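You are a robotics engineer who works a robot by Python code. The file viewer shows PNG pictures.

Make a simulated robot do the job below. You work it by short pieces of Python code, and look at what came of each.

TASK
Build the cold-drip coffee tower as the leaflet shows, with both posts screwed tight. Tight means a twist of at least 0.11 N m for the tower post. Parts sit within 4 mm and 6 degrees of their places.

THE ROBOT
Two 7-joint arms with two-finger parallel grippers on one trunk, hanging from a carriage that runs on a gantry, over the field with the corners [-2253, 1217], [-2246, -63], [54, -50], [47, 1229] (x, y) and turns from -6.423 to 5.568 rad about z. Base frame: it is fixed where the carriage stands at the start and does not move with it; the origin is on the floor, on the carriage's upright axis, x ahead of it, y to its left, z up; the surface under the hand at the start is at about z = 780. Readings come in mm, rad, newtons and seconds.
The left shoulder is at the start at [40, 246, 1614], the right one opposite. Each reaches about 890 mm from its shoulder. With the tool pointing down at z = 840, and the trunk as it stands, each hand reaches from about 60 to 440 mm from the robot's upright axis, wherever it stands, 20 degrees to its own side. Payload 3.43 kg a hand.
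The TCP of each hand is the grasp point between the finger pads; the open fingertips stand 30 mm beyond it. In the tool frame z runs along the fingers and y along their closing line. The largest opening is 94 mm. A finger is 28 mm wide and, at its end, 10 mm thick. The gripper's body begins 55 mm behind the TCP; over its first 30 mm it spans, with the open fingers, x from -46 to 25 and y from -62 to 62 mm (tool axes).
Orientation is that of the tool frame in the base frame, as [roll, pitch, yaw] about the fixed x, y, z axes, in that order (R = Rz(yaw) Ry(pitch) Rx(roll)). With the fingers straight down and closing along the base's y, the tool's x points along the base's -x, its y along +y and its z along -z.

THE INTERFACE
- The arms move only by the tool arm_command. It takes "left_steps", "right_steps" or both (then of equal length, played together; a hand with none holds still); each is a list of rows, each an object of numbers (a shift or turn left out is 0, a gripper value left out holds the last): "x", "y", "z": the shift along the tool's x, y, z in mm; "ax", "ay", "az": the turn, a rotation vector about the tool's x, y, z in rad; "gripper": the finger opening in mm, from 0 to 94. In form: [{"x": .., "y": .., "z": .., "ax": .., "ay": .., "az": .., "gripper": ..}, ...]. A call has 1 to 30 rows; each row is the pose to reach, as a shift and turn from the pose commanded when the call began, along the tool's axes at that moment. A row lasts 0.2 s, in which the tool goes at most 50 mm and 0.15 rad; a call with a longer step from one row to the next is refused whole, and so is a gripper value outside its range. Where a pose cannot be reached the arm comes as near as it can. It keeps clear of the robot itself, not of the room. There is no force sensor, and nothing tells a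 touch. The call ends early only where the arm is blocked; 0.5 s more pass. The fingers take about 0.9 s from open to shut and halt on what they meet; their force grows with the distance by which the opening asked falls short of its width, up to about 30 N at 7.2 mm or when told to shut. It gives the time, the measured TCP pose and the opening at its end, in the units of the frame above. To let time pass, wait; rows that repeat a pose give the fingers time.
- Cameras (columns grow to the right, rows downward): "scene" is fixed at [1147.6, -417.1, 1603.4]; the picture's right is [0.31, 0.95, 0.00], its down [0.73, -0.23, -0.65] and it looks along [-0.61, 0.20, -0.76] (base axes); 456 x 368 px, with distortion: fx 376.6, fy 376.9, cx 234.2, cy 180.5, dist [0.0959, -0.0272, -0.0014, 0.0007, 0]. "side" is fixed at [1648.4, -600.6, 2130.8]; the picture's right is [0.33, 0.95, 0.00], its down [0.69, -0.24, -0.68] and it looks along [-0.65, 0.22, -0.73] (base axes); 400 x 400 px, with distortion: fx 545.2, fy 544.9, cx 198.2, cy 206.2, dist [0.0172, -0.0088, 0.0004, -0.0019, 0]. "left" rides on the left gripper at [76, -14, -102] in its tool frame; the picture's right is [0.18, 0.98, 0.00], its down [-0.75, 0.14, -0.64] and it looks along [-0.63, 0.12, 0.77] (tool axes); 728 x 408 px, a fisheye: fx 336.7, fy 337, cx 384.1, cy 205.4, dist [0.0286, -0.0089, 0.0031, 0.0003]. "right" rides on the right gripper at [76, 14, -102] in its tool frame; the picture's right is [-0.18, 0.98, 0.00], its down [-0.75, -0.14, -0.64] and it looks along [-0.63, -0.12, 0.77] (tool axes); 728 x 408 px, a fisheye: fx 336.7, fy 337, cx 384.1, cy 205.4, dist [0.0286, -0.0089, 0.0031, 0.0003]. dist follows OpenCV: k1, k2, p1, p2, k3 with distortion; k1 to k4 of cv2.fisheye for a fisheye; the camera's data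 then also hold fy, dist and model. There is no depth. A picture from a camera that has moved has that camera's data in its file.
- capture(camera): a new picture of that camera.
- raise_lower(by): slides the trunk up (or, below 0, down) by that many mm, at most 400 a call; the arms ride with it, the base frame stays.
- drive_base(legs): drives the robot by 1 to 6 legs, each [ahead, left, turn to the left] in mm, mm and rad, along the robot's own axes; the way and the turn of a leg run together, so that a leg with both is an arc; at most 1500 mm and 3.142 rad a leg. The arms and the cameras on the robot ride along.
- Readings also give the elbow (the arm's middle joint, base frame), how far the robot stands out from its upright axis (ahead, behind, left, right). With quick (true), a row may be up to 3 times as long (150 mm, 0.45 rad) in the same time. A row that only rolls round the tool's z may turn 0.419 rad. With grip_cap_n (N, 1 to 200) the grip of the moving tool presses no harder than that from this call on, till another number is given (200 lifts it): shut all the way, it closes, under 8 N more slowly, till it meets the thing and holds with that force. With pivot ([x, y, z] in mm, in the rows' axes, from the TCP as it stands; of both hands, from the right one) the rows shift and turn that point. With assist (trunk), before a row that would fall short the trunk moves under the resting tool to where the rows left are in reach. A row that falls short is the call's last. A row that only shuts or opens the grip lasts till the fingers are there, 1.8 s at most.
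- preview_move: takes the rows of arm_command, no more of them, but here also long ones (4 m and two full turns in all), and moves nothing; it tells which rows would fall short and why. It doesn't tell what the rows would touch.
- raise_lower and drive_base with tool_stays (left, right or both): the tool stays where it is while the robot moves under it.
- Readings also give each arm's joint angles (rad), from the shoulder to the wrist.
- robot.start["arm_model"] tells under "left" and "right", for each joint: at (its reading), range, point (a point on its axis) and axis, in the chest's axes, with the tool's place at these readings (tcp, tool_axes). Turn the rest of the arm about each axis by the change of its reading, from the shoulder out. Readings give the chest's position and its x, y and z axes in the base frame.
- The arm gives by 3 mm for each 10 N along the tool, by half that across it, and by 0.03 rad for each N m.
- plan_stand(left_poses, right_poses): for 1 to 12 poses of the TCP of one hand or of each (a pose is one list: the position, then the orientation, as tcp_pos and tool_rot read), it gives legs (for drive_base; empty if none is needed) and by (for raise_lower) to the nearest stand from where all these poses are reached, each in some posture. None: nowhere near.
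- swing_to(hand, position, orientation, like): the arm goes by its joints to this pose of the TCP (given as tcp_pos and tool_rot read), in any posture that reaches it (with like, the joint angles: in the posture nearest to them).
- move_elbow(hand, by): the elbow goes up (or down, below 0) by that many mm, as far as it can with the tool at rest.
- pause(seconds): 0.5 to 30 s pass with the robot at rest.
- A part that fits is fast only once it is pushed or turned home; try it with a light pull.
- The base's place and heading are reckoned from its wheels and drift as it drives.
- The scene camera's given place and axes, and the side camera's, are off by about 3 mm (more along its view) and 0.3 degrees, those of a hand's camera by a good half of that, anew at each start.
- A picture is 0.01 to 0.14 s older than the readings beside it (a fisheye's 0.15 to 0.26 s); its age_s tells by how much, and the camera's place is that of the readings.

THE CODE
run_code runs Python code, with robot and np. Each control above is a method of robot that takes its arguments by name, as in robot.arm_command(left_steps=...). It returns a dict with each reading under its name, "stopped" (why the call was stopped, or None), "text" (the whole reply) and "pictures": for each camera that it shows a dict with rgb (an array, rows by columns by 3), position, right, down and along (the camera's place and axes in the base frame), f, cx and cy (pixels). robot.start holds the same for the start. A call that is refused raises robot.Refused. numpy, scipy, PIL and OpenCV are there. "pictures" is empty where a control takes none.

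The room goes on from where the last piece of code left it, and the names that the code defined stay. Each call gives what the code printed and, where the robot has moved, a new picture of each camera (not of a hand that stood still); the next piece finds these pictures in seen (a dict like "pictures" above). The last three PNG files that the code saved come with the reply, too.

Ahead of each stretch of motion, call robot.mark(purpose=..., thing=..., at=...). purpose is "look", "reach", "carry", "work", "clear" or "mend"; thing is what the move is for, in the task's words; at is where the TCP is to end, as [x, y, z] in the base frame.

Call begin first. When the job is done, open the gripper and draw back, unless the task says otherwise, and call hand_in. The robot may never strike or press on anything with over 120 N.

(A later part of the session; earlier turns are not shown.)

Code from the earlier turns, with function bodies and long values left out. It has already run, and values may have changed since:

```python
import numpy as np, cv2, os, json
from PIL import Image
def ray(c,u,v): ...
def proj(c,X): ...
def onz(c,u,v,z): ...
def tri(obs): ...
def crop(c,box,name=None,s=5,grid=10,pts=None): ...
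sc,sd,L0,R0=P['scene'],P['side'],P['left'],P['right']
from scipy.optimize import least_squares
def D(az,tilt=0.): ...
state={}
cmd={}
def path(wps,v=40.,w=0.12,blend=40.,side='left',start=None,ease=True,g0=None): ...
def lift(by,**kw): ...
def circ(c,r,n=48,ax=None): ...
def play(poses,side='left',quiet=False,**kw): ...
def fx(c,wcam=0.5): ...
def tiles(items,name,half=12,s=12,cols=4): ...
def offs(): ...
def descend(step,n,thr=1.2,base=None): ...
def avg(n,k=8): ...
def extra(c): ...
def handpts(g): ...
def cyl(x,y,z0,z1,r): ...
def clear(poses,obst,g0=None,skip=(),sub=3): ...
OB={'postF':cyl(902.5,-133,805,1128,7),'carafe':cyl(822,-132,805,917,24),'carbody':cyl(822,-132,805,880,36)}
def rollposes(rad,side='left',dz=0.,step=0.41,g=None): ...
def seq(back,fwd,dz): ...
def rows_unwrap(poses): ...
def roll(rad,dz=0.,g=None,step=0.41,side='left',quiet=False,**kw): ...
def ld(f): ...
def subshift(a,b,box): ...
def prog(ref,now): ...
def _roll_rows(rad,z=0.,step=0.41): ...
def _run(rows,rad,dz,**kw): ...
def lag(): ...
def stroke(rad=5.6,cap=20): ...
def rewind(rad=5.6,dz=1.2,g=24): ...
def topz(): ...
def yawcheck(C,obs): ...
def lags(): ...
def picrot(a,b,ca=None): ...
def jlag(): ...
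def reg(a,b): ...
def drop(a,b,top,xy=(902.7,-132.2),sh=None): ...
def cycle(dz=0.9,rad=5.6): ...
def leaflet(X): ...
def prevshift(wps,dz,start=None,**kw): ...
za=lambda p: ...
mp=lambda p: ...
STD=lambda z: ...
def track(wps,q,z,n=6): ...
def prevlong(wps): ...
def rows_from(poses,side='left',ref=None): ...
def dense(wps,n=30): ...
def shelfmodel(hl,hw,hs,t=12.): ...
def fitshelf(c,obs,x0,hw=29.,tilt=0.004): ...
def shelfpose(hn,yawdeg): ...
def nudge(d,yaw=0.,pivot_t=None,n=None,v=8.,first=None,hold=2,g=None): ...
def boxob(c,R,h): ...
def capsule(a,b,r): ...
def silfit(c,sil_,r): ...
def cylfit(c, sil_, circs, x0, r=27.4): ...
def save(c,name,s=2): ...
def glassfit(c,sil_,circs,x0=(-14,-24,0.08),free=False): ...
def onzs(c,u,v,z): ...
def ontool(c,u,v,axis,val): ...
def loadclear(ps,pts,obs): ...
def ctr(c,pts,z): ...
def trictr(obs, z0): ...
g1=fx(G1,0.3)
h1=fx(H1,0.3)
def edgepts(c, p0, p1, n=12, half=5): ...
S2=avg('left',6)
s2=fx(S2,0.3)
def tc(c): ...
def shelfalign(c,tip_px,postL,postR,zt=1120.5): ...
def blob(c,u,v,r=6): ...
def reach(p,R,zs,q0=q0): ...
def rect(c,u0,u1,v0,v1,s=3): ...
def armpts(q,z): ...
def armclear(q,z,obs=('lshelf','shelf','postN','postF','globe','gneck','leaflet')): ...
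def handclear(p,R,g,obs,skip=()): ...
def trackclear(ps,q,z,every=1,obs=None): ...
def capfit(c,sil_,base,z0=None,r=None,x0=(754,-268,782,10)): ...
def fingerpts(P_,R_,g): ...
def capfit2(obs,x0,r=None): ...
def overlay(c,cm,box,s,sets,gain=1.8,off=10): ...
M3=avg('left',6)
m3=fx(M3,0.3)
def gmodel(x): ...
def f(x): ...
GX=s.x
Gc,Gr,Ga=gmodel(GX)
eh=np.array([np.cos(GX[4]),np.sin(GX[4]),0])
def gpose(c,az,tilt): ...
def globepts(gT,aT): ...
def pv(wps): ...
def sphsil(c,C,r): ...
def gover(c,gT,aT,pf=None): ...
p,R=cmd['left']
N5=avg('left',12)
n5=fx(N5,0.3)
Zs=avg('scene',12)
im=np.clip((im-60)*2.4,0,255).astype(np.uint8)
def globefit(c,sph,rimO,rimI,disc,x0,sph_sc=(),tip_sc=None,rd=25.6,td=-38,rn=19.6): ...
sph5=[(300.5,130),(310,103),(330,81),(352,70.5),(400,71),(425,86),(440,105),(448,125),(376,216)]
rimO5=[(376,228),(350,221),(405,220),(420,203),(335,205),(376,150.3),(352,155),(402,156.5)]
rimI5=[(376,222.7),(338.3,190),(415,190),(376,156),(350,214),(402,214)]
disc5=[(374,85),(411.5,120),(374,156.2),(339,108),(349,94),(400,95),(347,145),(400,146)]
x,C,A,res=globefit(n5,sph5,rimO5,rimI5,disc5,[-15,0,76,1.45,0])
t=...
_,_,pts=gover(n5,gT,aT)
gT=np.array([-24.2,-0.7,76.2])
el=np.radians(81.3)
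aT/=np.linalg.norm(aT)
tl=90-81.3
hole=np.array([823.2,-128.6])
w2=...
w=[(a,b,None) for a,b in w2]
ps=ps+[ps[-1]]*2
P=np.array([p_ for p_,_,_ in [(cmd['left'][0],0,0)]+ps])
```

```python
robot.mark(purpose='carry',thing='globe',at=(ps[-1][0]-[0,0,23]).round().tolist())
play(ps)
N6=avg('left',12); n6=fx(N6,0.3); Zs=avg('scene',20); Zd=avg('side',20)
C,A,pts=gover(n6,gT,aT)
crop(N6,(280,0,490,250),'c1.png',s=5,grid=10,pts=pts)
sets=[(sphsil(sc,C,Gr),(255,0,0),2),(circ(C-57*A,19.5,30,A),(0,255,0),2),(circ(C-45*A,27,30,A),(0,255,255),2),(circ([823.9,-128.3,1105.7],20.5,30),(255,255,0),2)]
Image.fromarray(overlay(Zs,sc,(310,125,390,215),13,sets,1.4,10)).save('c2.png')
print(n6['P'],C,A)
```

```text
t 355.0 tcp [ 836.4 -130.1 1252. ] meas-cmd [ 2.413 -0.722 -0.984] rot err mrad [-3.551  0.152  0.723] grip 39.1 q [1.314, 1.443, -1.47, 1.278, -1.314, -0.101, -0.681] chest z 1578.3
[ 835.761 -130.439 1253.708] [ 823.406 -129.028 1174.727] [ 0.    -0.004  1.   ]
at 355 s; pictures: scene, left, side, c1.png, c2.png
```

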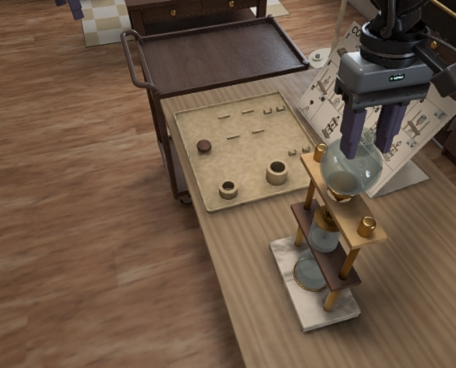

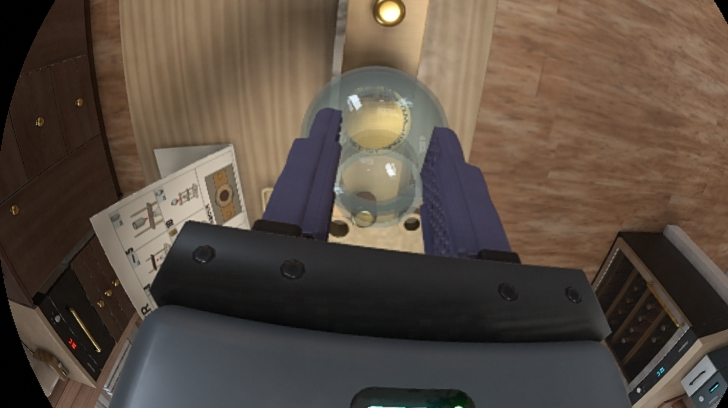

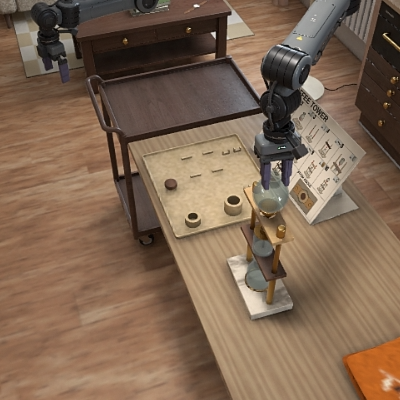

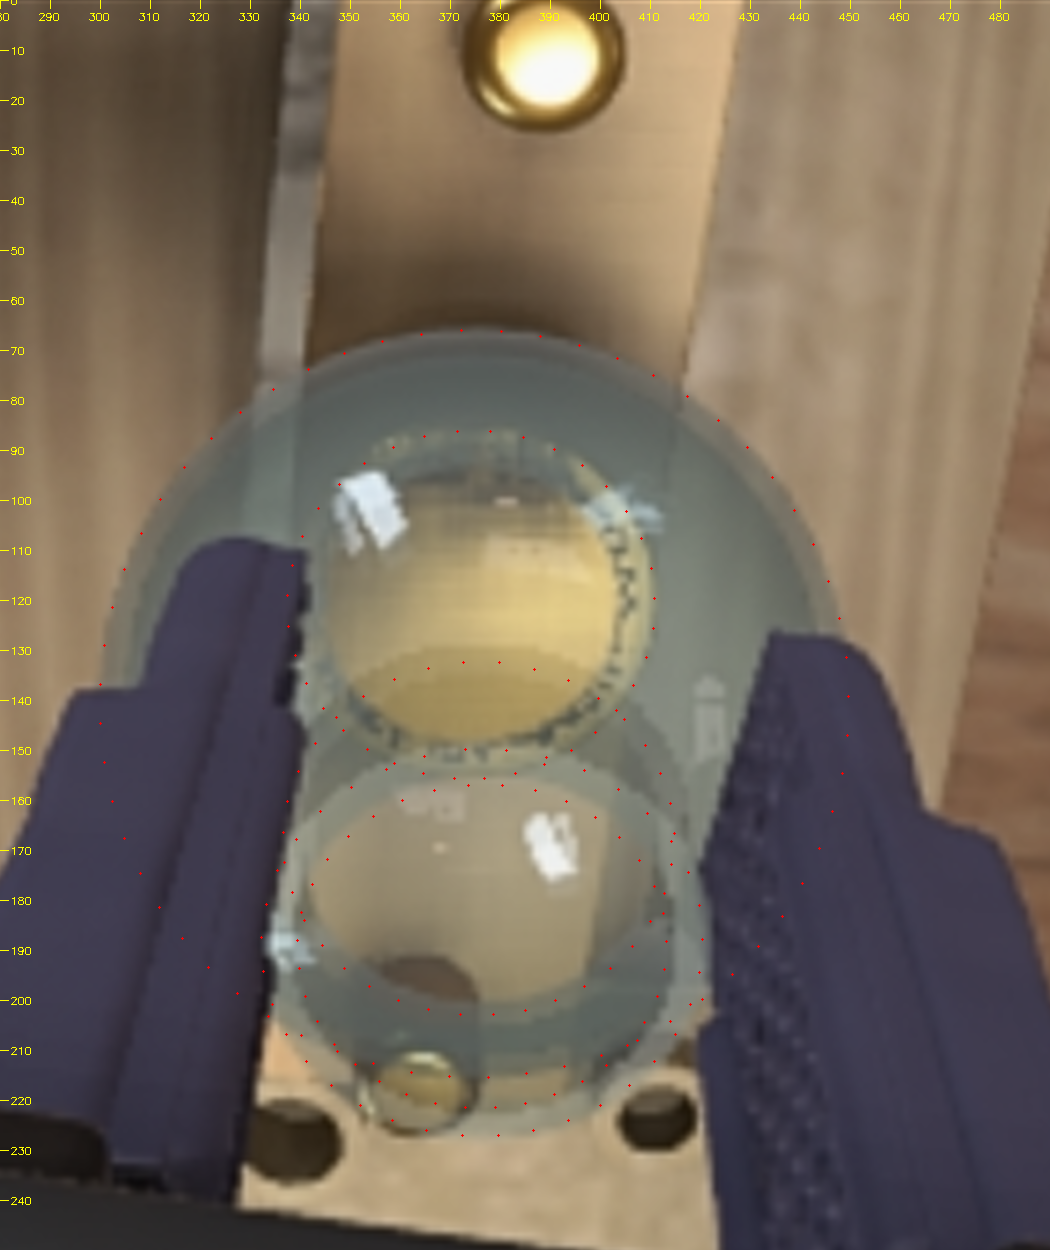

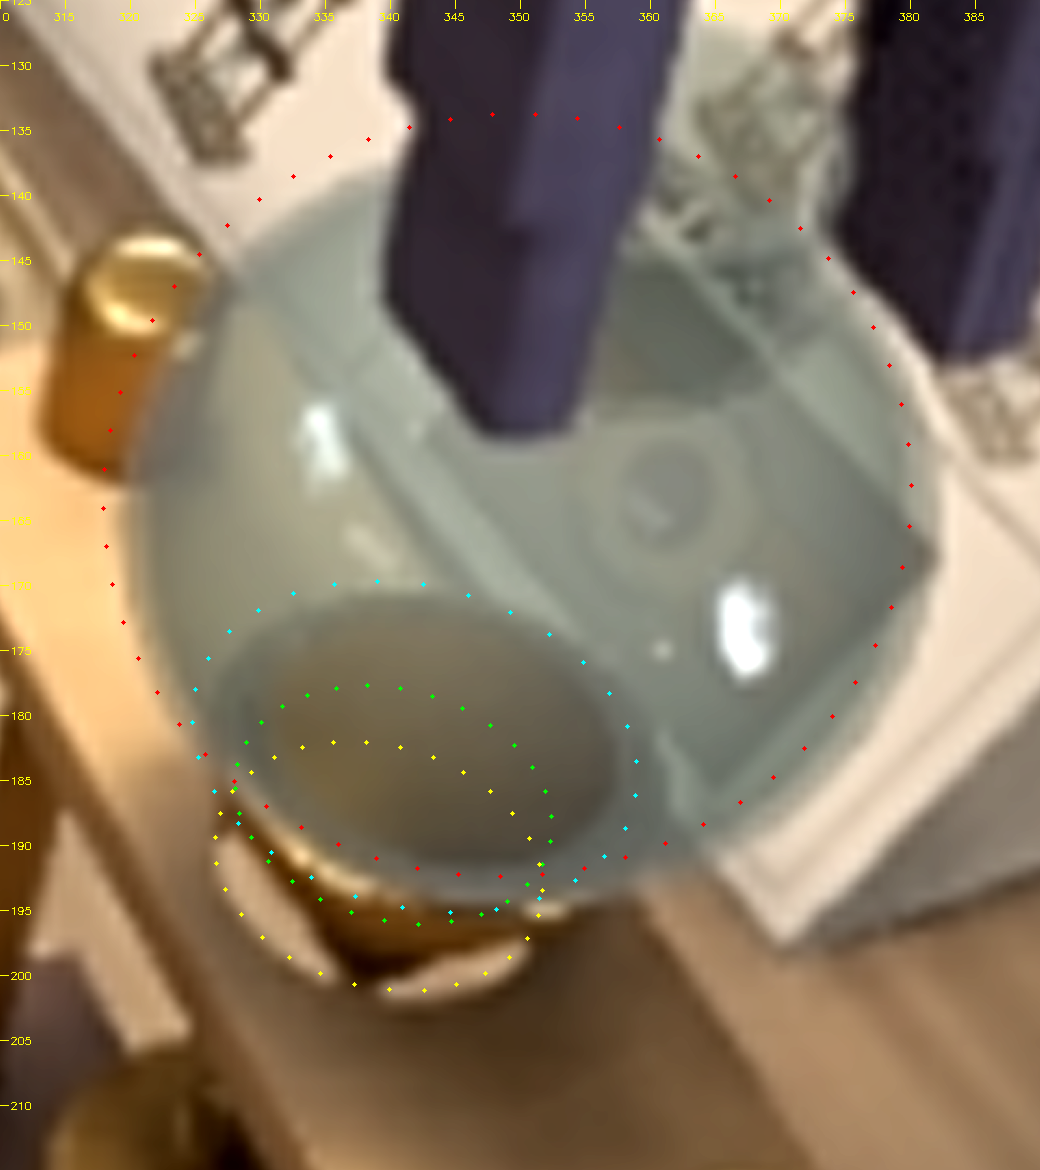

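```python
def ballpx(c,pts,C0):
    def f(x): return [np.linalg.norm(np.cross(x[:3]-ray(c,*uv)[0],ray(c,*uv)[1]))-x[3] for uv in pts]+[0.05*np.linalg.norm(x[:3]-C0)]
    s=least_squares(f,[*(C0+0.1),Gr]); return proj(c,s.x[:3]),s.x[3]
us,rs=ballpx(sc,[(319.5,165),(382.6,163),(350,194.6),(331,142.5),(370,186.5),(323,178),(379.5,176),(323,152)],C)
uh=proj(n6,C)
Cb=tri([(n6,*uh),(sc,*us)]); print(us,rs,Cb)
cF=tri([(n6,389.3,11.5),(sc,368.2,221)]); cN=tri([(n6,364,218),(sc,321.6,146.7)]); print(cF,cN,(cF[0]+cN[0])/2)
print('hole scene',onz(sc,339.6,191.8,1105.7),onz(sc,339.6,191.8,1104.5))
eL=edgepts(n6,(347.5,5),(341,68),6,3); eR=edgepts(n6,(428,5),(417.5,72),6,3)
for z in (1104,1106):
    A_=np.array([onz(n6,*u,z) for u in eL]); B_=np.array([onz(n6,*u,z) for u in eR]); M_=(A_+B_)/2
    print(z,'width',(A_[:,1]-B_[:,1]).mean(),'y at 823',(M_[:,1]+(M_[:,0]-823)*np.tan(np.radians(1.9))).mean())
print('hand only caps',onz(n6,389.3,11.5,1132),onz(n6,364,218,1132))
print('plug',Cb[0]-57*A)
```

```text
[350.004 164.755] 44.71066845323303 (array([ 825.092, -128.233, 1174.68 ]), [1.8, 1.8])
(array([ 902.253, -130.679, 1131.218]), [2.1, 2.1]) (array([ 742.904, -126.945, 1135.779]), [1.4, 1.4]) [ 822.579 -128.812 1133.498]
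hole scene [ 824.883 -127.844 1105.7  ] [ 824.105 -127.147 1104.5  ]
1104 width 58.041182276690314 y at 823 -128.9174691162269
1106 width 57.5982948642317 y at 823 -128.84242914511373
hand only caps [ 900.609 -131.985 1132.   ] [ 738.777 -127.389 1132.   ]
plug [ 825.085 -128.021 1117.68 ]
at 355 s; pictures: none, as the robot has not moved
```

```python
nudge([-2.6,-0.4,-8],first=-2.5,v=3.5)
N7=avg('left',12); n7=fx(N7,0.3); Zs=avg('scene',24)
C,A,pts=gover(n7,gT,aT)
tiles([(N7,389,14),(N7,364,222)],'c1.png',half=22,s=12,cols=2)
Image.fromarray(overlay(Zs,sc,(312,130,388,212),14,[(circ([824.9,-127.8,1105.7],20.5,30),(255,255,0),1)],1.5,10)).save('c2.png')
print(n7['P'],C,A,subshift(N6['rgb'],N7['rgb'],(345,85,410,156)))
```

```text
t 356.5 tcp [ 833.5 -132.  1244.7] meas-cmd [ 2.113 -2.222 -0.284] rot err mrad [-3.551  0.152  0.723] grip 39.1 q [1.297, 1.445, -1.477, 1.288, -1.293, -0.099, -0.67] chest z 1578.3
[ 833.581 -131.046 1243.989] [ 821.395 -129.69  1164.981] [-0.002 -0.003  1.   ] [0.08, 0.09]
at 357 s; pictures: scene, left, side, c1.png, c2.png
```

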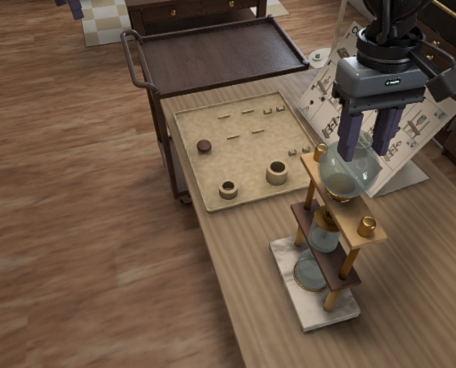

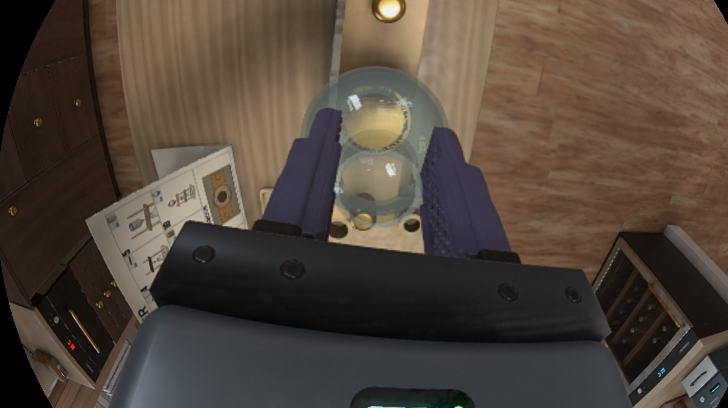

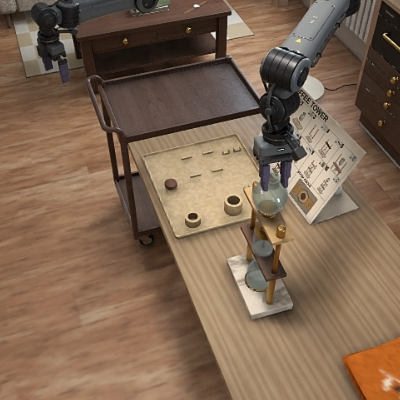

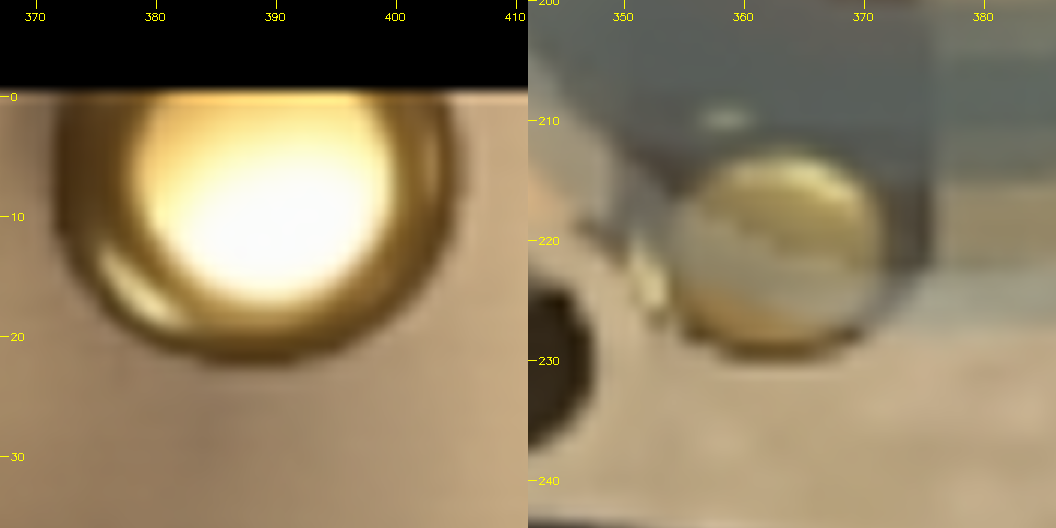

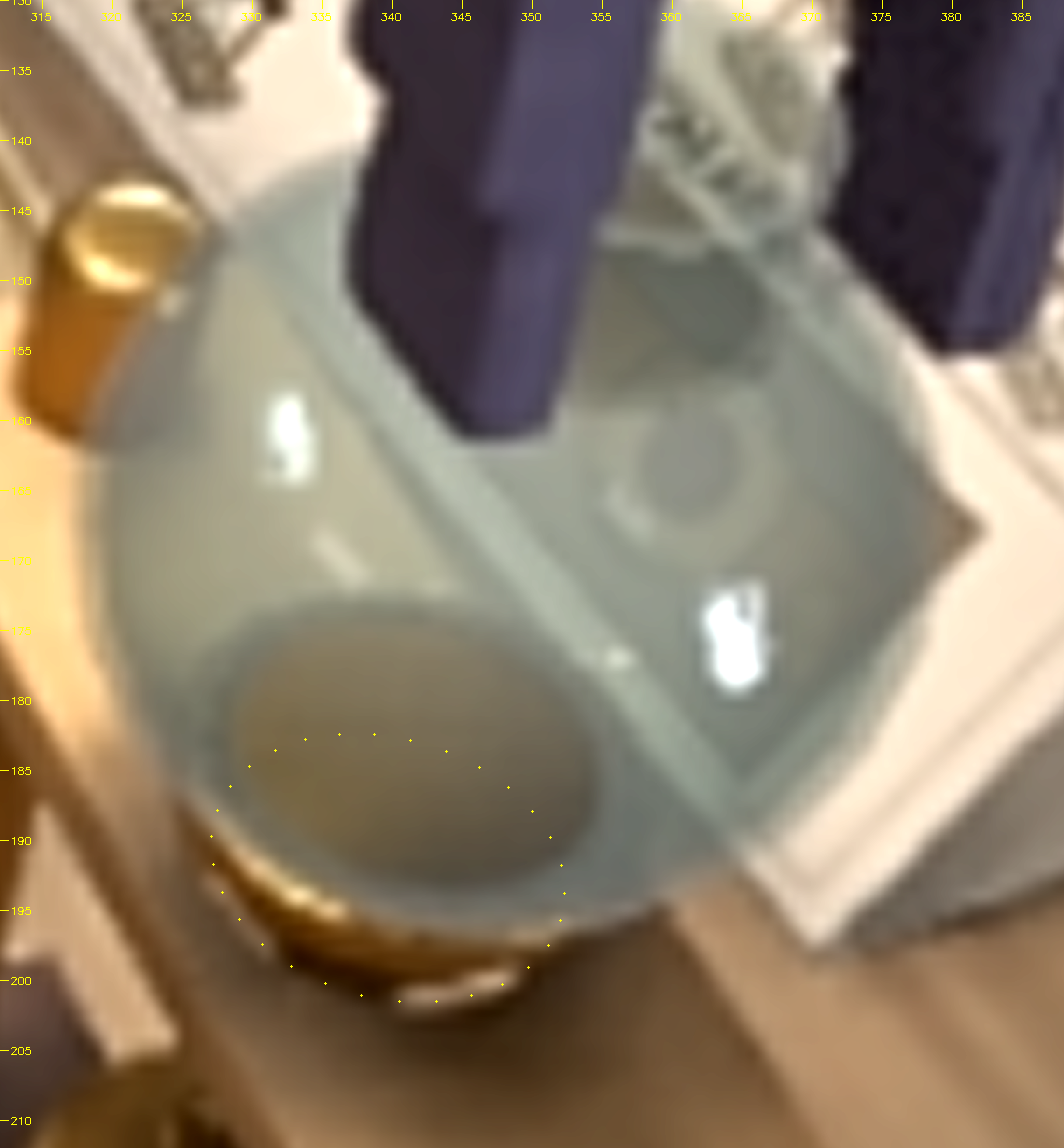

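```python
a,b_=onz(n7,388.6,6.5,1132),onz(n7,362.8,221,1132); print(a,b_,(a+b_)/2,C-57*A)
us,rs=ballpx(sc,[(317.5,167),(379.7,166),(348,196.6),(329,145),(367.5,188.7),(321,180),(377,178),(321,154)],C); print(tri([(n7,*proj(n7,C)),(sc,*us)]),onz(sc,*us,C[2]))
b=offs()[2]
nudge([0,0,-6],v=2.5,hold=1)
print(offs())
N8=avg('left',6); print(subshift(N6['rgb'],N8['rgb'],(345,85,410,156)),subshift(N6['rgb'],N8['rgb'],(345,215,400,230)))
Zs=avg('scene',12); Image.fromarray(overlay(Zs,sc,(312,130,388,212),10,[(circ([824.9,-127.8,1105.7],20.5,30),(255,255,0),1)],1.5,10)).save('c2.png')
```

```text
[ 901.64  -131.626 1132.   ] [ 740.497 -126.92  1132.   ] [ 821.069 -129.273 1132.   ] [ 821.508 -129.534 1107.982]
(array([ 823.498, -129.032, 1167.421]), [1.2, 1.2]) [ 823.036 -127.145 1164.981]
t 357.6 tcp [ 834.8 -131.8 1239.2] meas-cmd [ 3.413 -2.022  0.216] rot err mrad [-3.551  0.152  0.723] grip 39.1 q [1.286, 1.442, -1.482, 1.286, -1.276, -0.098, -0.668] chest z 1578.3
[ 3.413 -2.022  0.216]
[0.05, 0.07] [-1.09, 1.67]
at 358 s; pictures: scene, left, side, c2.png
```

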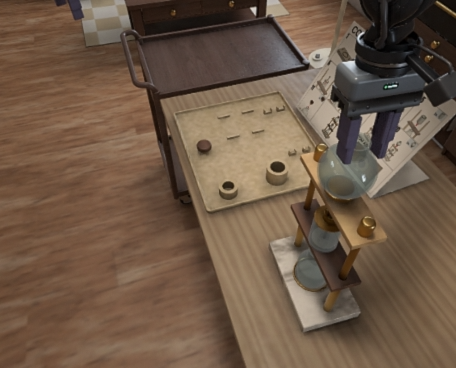

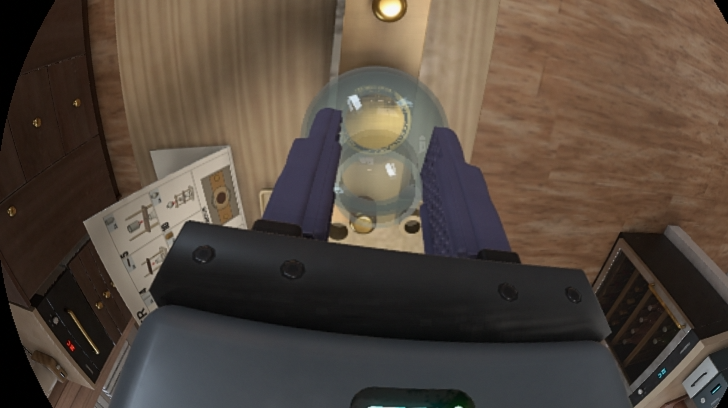

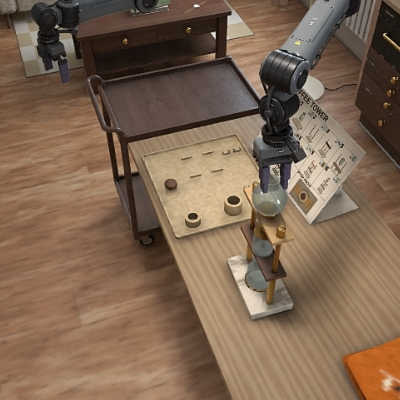

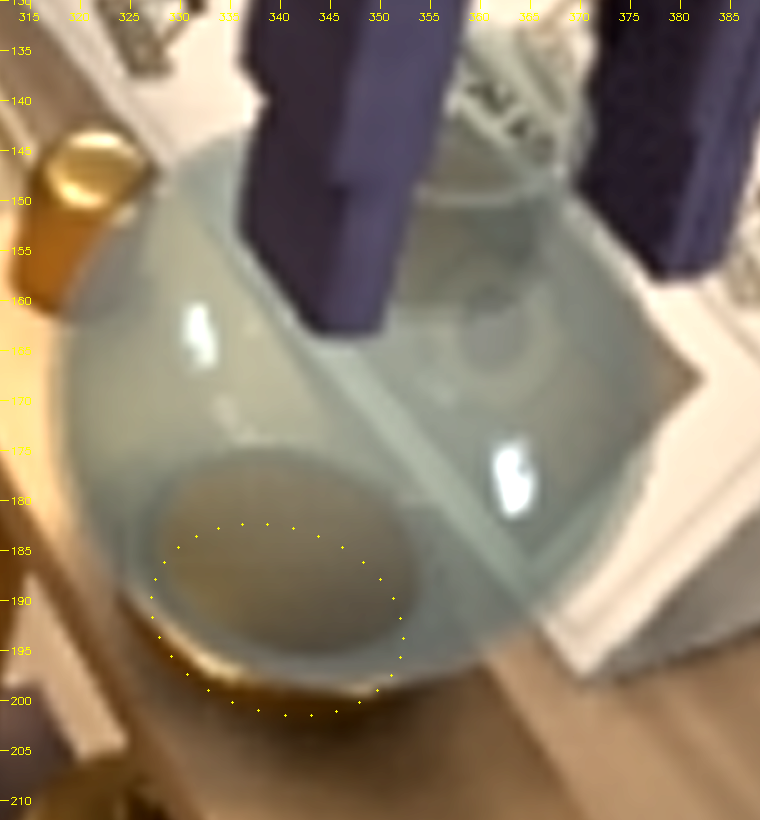

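```python
print(descend(2.2,7,thr=1.9,base=-0.2))
N9=avg('left',8); n9=fx(N9,0.3); print(subshift(N6['rgb'],N9['rgb'],(345,85,410,156)))
C,A,pts=gover(n9,gT,aT); print(C,A)
crop(N9,(280,0,490,250),'c1.png',s=4,grid=10,pts=pts)
Zs=avg('scene',16); Image.fromarray(overlay(Zs,sc,(308,130,388,215),12,[(circ([824.9,-127.8,1105.7],27,30),(255,255,0),1)],1.5,10)).save('c2.png')
```

```text
z 1236.3 off [ 1.413 -0.722 -0.484] rot [-3.551  0.152  0.723]
z 1233.1 off [ 2.413 -1.722 -1.484] rot [-3.551  0.152  0.723]
z 1230.3 off [ 2.113 -0.822 -2.084] rot [-3.551  0.152  0.723]
z 1231.5 off [ 1.813 -1.022  1.316] rot [-3.379  2.144  0.726]
z 1231.5 off [ 2.013 -1.122  3.516] rot [-3.379  2.144  0.726]
True
[0.03, 0.11]
[ 821.267 -130.268 1152.84 ] [ 0.    -0.004  1.   ]
at 360 s; pictures: scene, left, side, c1.png, c2.png
```

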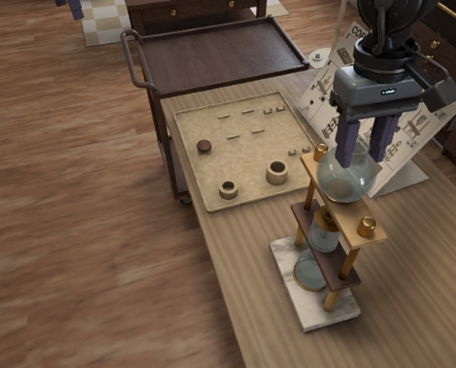

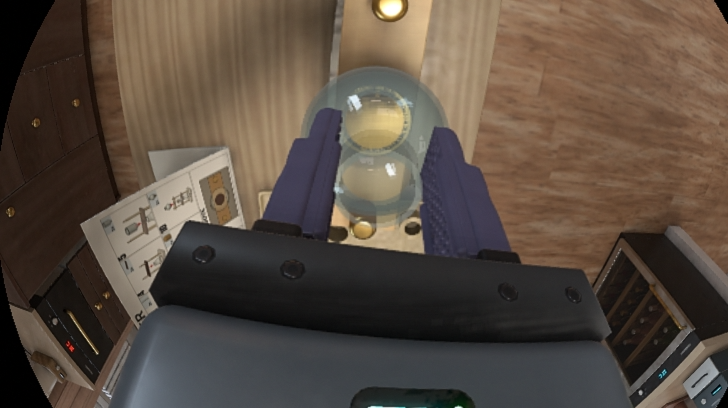

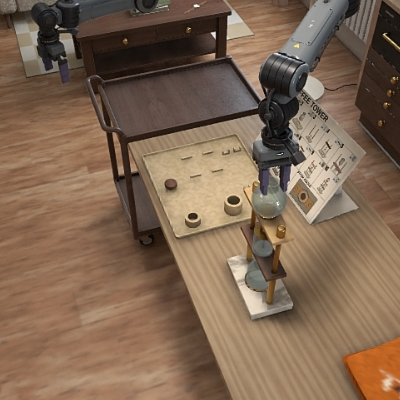

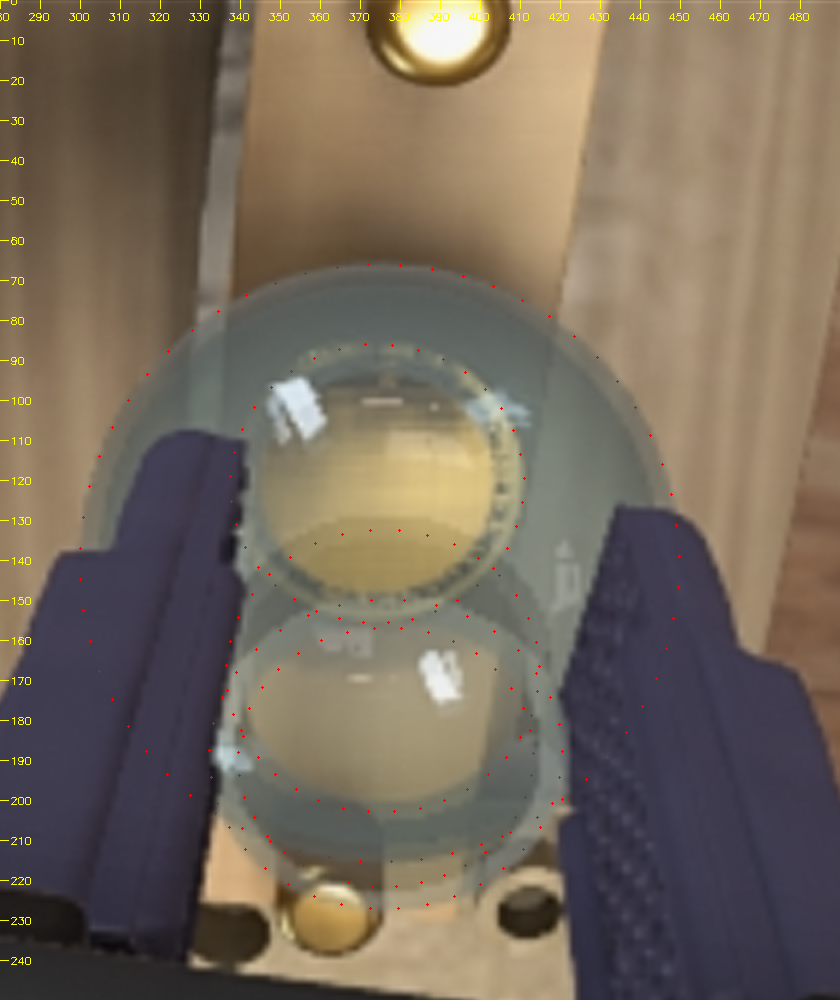

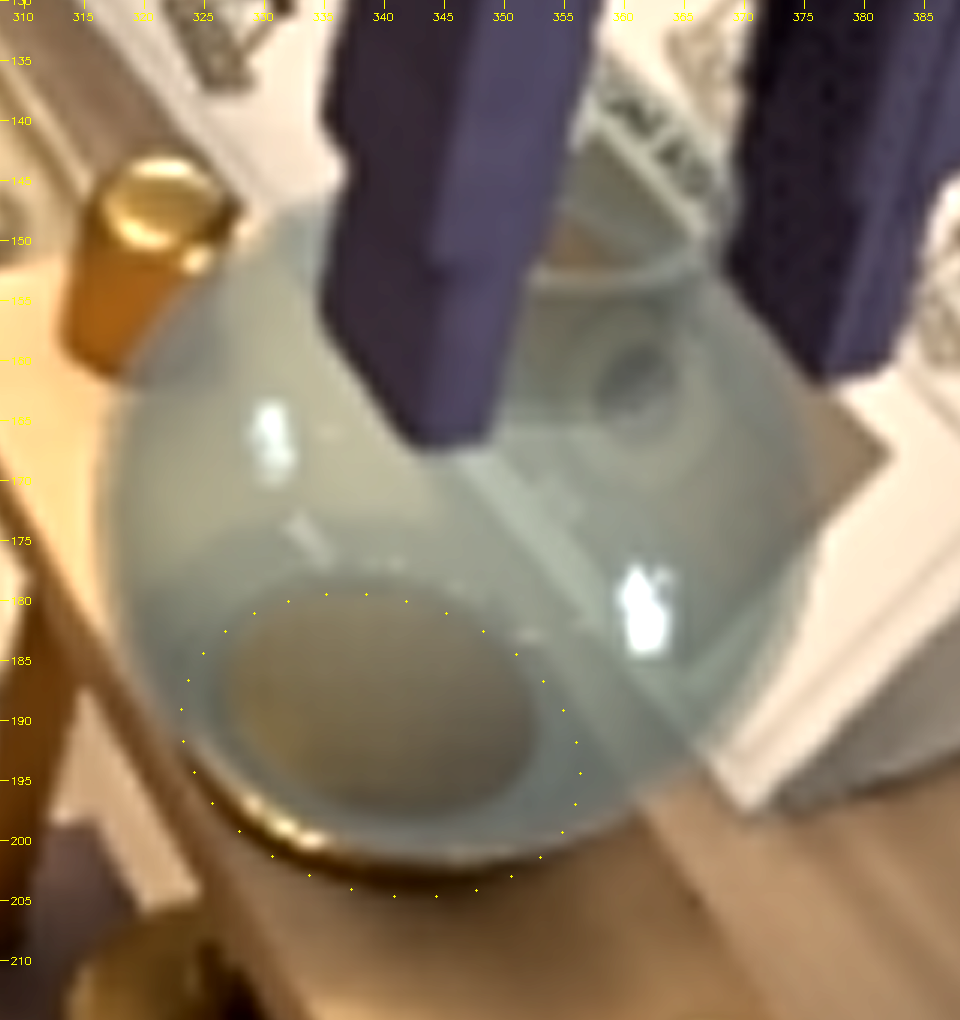

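```python
OB['globe']=capsule(np.array([822.8,-129,1152.8]),np.array([822.8,-129,1152.9]),45); OB['gneck']=cyl(822.8,-129,1190,1215.5,19.7); OB.pop('stopper',None)
Image.fromarray(np.hstack([crop(S2,(65,195,145,285),None,s=8,grid=10),crop(M3,(85,130,165,220),None,s=8,grid=10)])).save('c1.png')
p,R=cmd['left']
Rst=D(65,0); Pst=np.array([346.5,-254,830.]); Rp=D(140,0)
w=[([770,-190,1272],D(10,5),56),([600,-240,1130],D(35),58),([362,-254,905],D(62),58),([Pst[0],Pst[1],875],Rst,58),([Pst[0],Pst[1],855],Rst,58)]
ps=prevshift(w+[(Pst,Rst,58)],44,v=48,blend=25)
w2=[(Pst+[0,0,60],Rst),([600,-235,1130],D(105)),([740,-190,1275],D(135)),([823,-129,1285],Rp),([823,-129,1248],Rp)]
print(pv([(np.array(a)-[0,0,44],b) for a,b in [(x[0],x[1]) for x in w]+[(Pst,Rst)]+w2]))
track([(p+[0,0,44],R)]+[(x[0],x[1]) for x in w]+[(Pst,Rst)]+w2,np.array(state['left_joint angles']),state['chest position'][2]+40)
```

```text
17 every row is in reach
every row is in reach
[ 831. -130. 1272.] [1.25, 1.44, -1.46, 1.3, -1.26, -0.1, -0.66] 0.0 0.0 [ 621.409   93.554 1597.798]
[ 770 -190 1272] [1.44, 1.34, -1.67, 1.4, -1.33, -0.08, -0.18] 0.0 0.0 [ 627.503   56.227 1601.442]
[ 600 -240 1130] [1.02, 1.14, -1.55, 1.62, -1.09, -0.24, 0.6] 0.0 0.0 [ 617.735   11.571 1529.676]
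[ 362 -254  905] [0.44, 0.54, -1.32, 1.22, -0.72, -0.66, 0.9] 0.0 0.0 [ 479.487  -42.348 1343.547]
[ 346. -254.  875.] [0.34, 0.44, -1.19, 1.08, -0.63, -0.69, 0.76] 0.0 0.0 [ 444.509  -35.373 1320.958]
[ 346. -254.  855.] [0.3, 0.38, -1.13, 0.97, -0.57, -0.67, 0.63] 0.0 0.0 [ 425.044  -36.933 1311.885]
[ 346. -254.  830.] [0.3, 0.3, -1.09, 0.8, -0.5, -0.62, 0.51] 0.0 0.0 [ 401.265  -49.208 1304.967]
[ 346. -254.  890.] [0.23, 0.44, -0.99, 1.16, -0.65, -0.8, 0.64] 0.0 0.0 [ 437.112   -9.523 1313.421]
[ 600 -235 1130] [0.78, 1.14, -1.23, 1.61, -1.18, -0.32, 1.76] 0.0 0.0 [ 610.413   28.358 1505.706]
[ 740 -190 1275] [1.41, 1.36, -1.62, 1.47, -1.37, -0.01, 2.04] 0.0 0.0 [ 626.521   64.607 1600.87 ]
[ 823 -129 1285] [1.47, 1.38, -1.68, 1.16, -1.38, 0.06, 1.81] 0.0 0.0 [ 625.92    70.628 1605.675]
[ 823 -129 1248] [1.33, 1.35, -1.61, 1.12, -1.29, 0.07, 1.8] 0.0 0.0 [ 626.054   63.473 1591.591]
at 360 s; pictures: scene, side, c1.png
```

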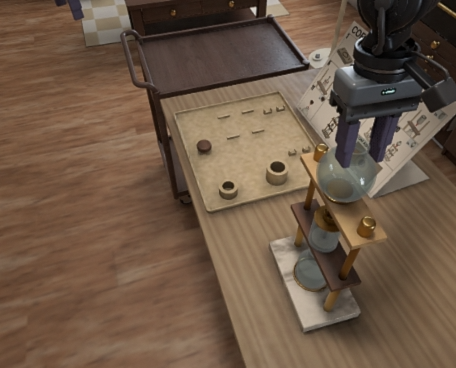

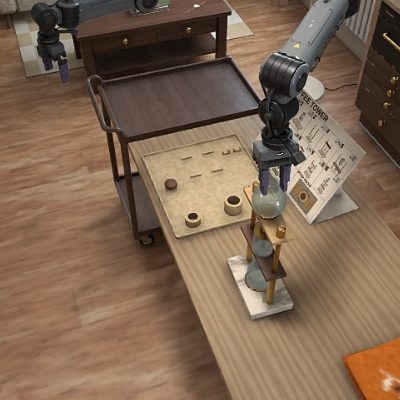

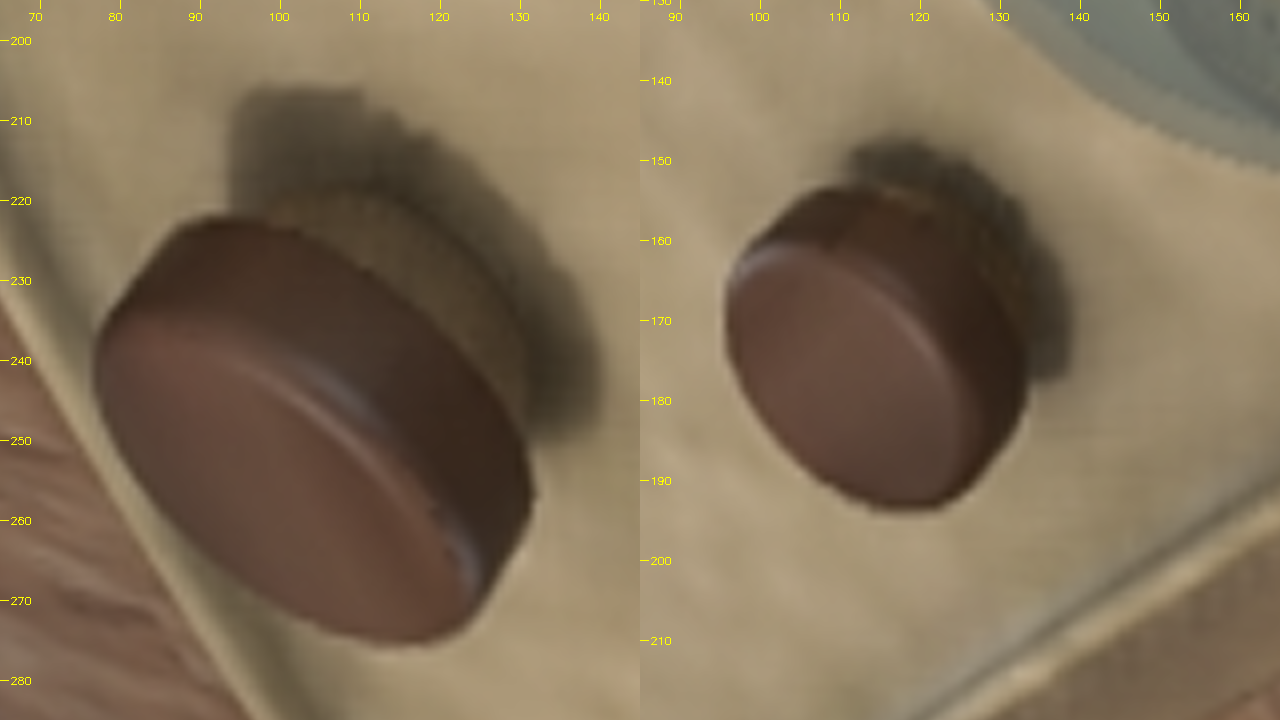

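```python
top=tri([(s2,101,254.5),(m3,110.5,177),(g1,380,173),(h1,502.3,46.5)]); print('stopper top',top)
xy=top[0][:2]
def ringz(c,pts,xy,r=None,z=None):
    def f(x): return [np.hypot(*(onz(c,*uv,z if z is not None else x[0])[:2]-xy))-(r if r is not None else x[1]) for uv in pts]
    s=least_squares(f,[795,18]); return s.x.round(1),s.fun.round(1)
xy2=onz(s2,101,254.5,top[0][2])[:2]
print('head bottom',ringz(s2,[(95,222),(112,231),(125,244),(131.5,257)],xy2,r=21.5),'cork bottom',ringz(s2,[(108,218.7),(120,223.5),(128,233),(131,243)],xy2,z=782.5))
p,R=cmd['left']
robot.mark(purpose='clear',thing='globe',at=[833,-131,1272])
play([(p+[0.7,-0.4,3.6],R,None),(p+[0.7,-0.4,3.9],R,56),(p+[0.7,-0.4,3.9],R,56),(p+[0.7,-0.4,3.9],R,56)])
assert state['left_gripper_width']>52
lift(41)
Q0=avg('left',8); q0_=fx(Q0,0.3); Zs=avg('scene',16)
crop(Q0,(280,0,490,250),'c1.png',s=4,grid=10); Image.fromarray(overlay(Zs,sc,(300,120,395,270),8,[],1.3,5)).save('c2.png'); print(q0_['P'])
```

```text
stopper top (array([ 345.769, -252.432,  811.157]), [1.6, 1.3, 1.8, 1.1])
head bottom (array([801.9,  18. ]), array([ 1.1, -0.1, -0.7, -0.1])) cork bottom (array([795. ,  10.2]), array([ 1.1, -6.6, -2. ,  7.5]))
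t 361.3 tcp [ 834.  -131.  1231.3] meas-cmd [ 1.913 -0.822 -0.584] rot err mrad [-8.089 -6.484  1.091] grip 56.0 q [1.269, 1.438, -1.487, 1.285, -1.25, -0.099, -0.665] chest z 1578.3
stopped None []
t 362.4 tcp [ 835.2 -132.3 1272.5] meas-cmd [ 3.113 -2.122 -0.384] rot err mrad [-4.155 -6.822  0.71 ] grip 56.0 q [1.356, 1.438, -1.59, 1.288, -1.239, -0.086, -0.656] chest z 1617.2
[ 833.226 -131.751 1272.514]
at 362 s; pictures: scene, right, left, side, c1.png, c2.png
```

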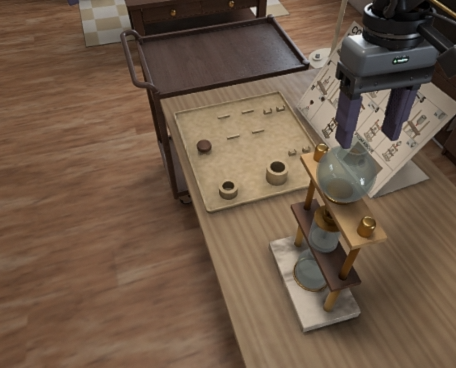

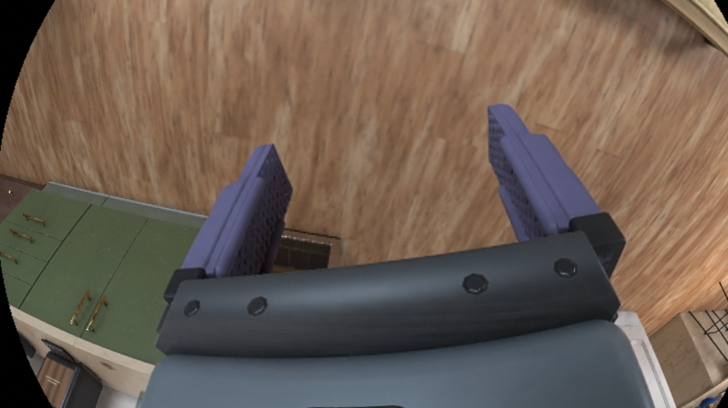

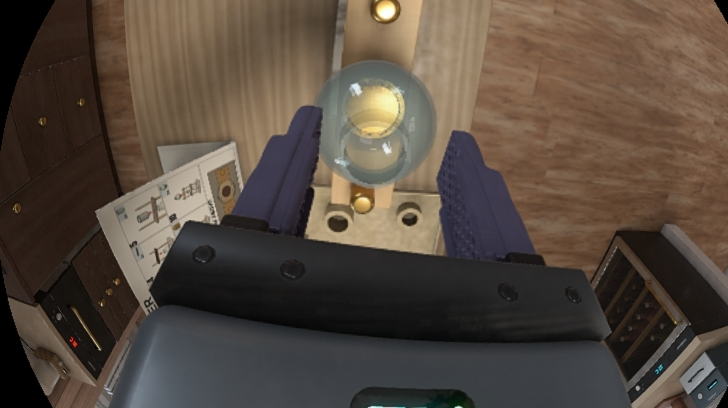

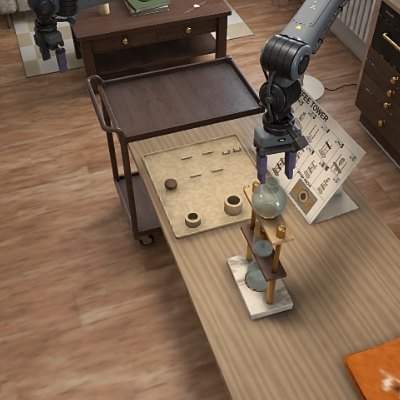

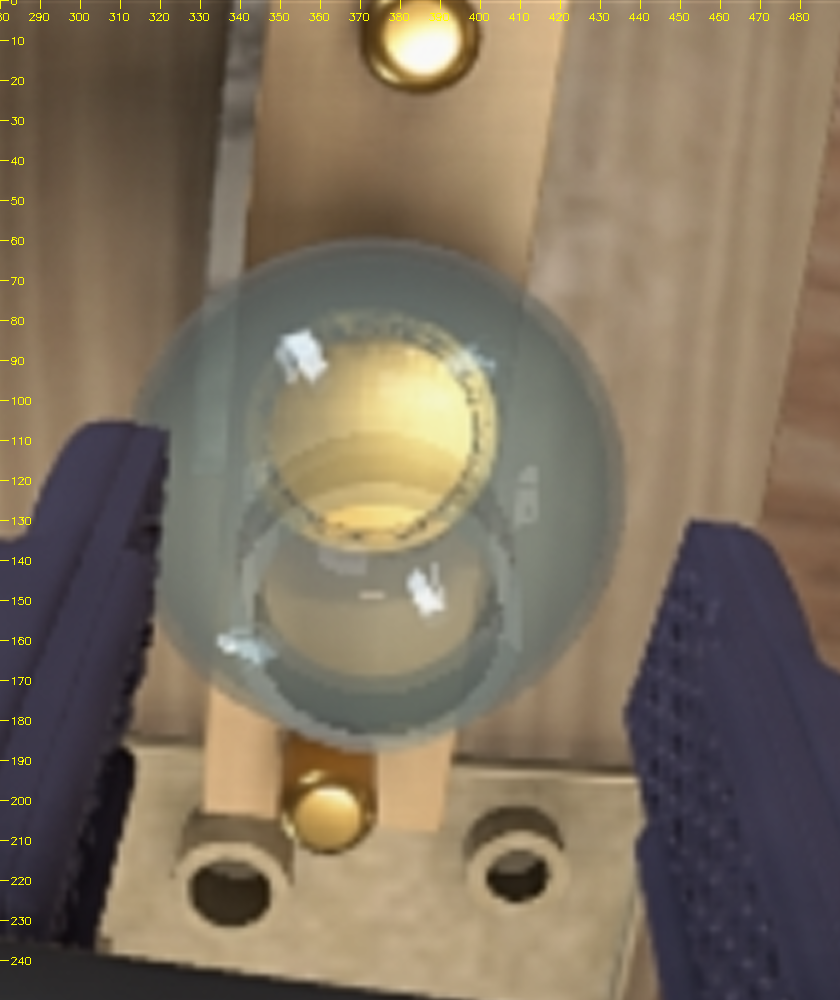

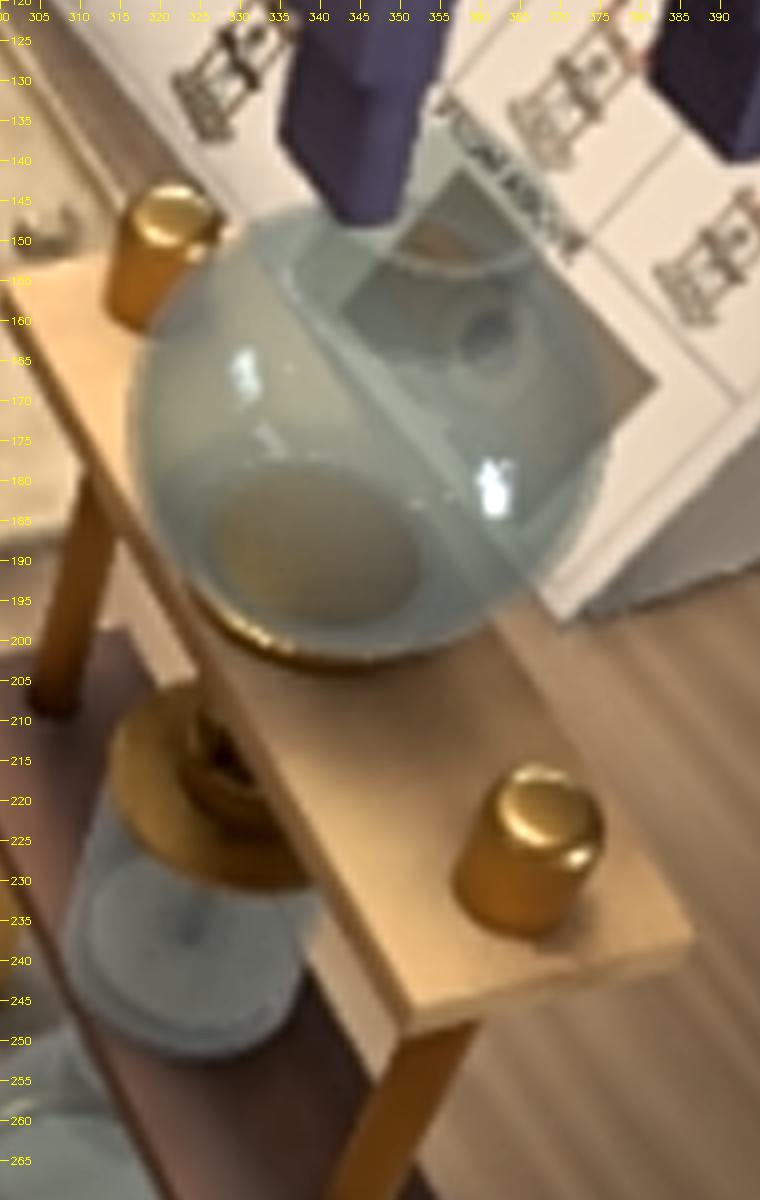

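```python
w=[([770,-190,1274],D(10,5),56),([600,-240,1130],D(35),58),([362,-254,905],D(62),58),([Pst[0],Pst[1],878],Rst,58),([Pst[0],Pst[1],858],Rst,58)]
ps=path(w,v=48,blend=25); ps=ps+[ps[-1]]*2
clear(ps,OB)
t=robot.preview_move(left_steps=rows_from(ps+[(Pst,Rst,58)]))['text']; assert 'every row' in t,t
robot.mark(purpose='reach',thing='stopper',at=Pst.tolist())
play(ps)
Q1=avg('left',8); q1=fx(Q1,0.3); Zs=avg('scene',16)
crop(Q1,(315,60,455,200),'c1.png',s=7,grid=10,pts=proj(q1,np.r_[circ([346.5,-253.3,810],21.4,36),circ([346.5,-253.3,797],21.4,36)])); Image.fromarray(overlay(Zs,sc,(330,125,385,175),18,[],1.6,20)).save('c2.png'); print(q1['P'])
ZsN=Zs
```

```text
{('fing', 'gneck'): (25.8, 0), ('fing', 'table'): (44.0, 16), ('fing', 'capN'): (71.2, 4), ('fing', 'globe'): (75.9, 4), ('fing', 'lshelf'): (77.8, 5), ('fing', 'postN'): (82.1, 4)}
t 366.6 tcp [ 348.8 -257.1  855.7] meas-cmd [ 2.3 -3.1 -2.3] rot err mrad [-1.521 -3.255 -1.464] grip 58.3 q [0.559, 0.386, -1.646, 0.955, -0.592, -0.456, 1.077] chest z 1619.2
[ 349.43  -256.526  857.214]
at 367 s; pictures: scene, left, side, c1.png, c2.png
```

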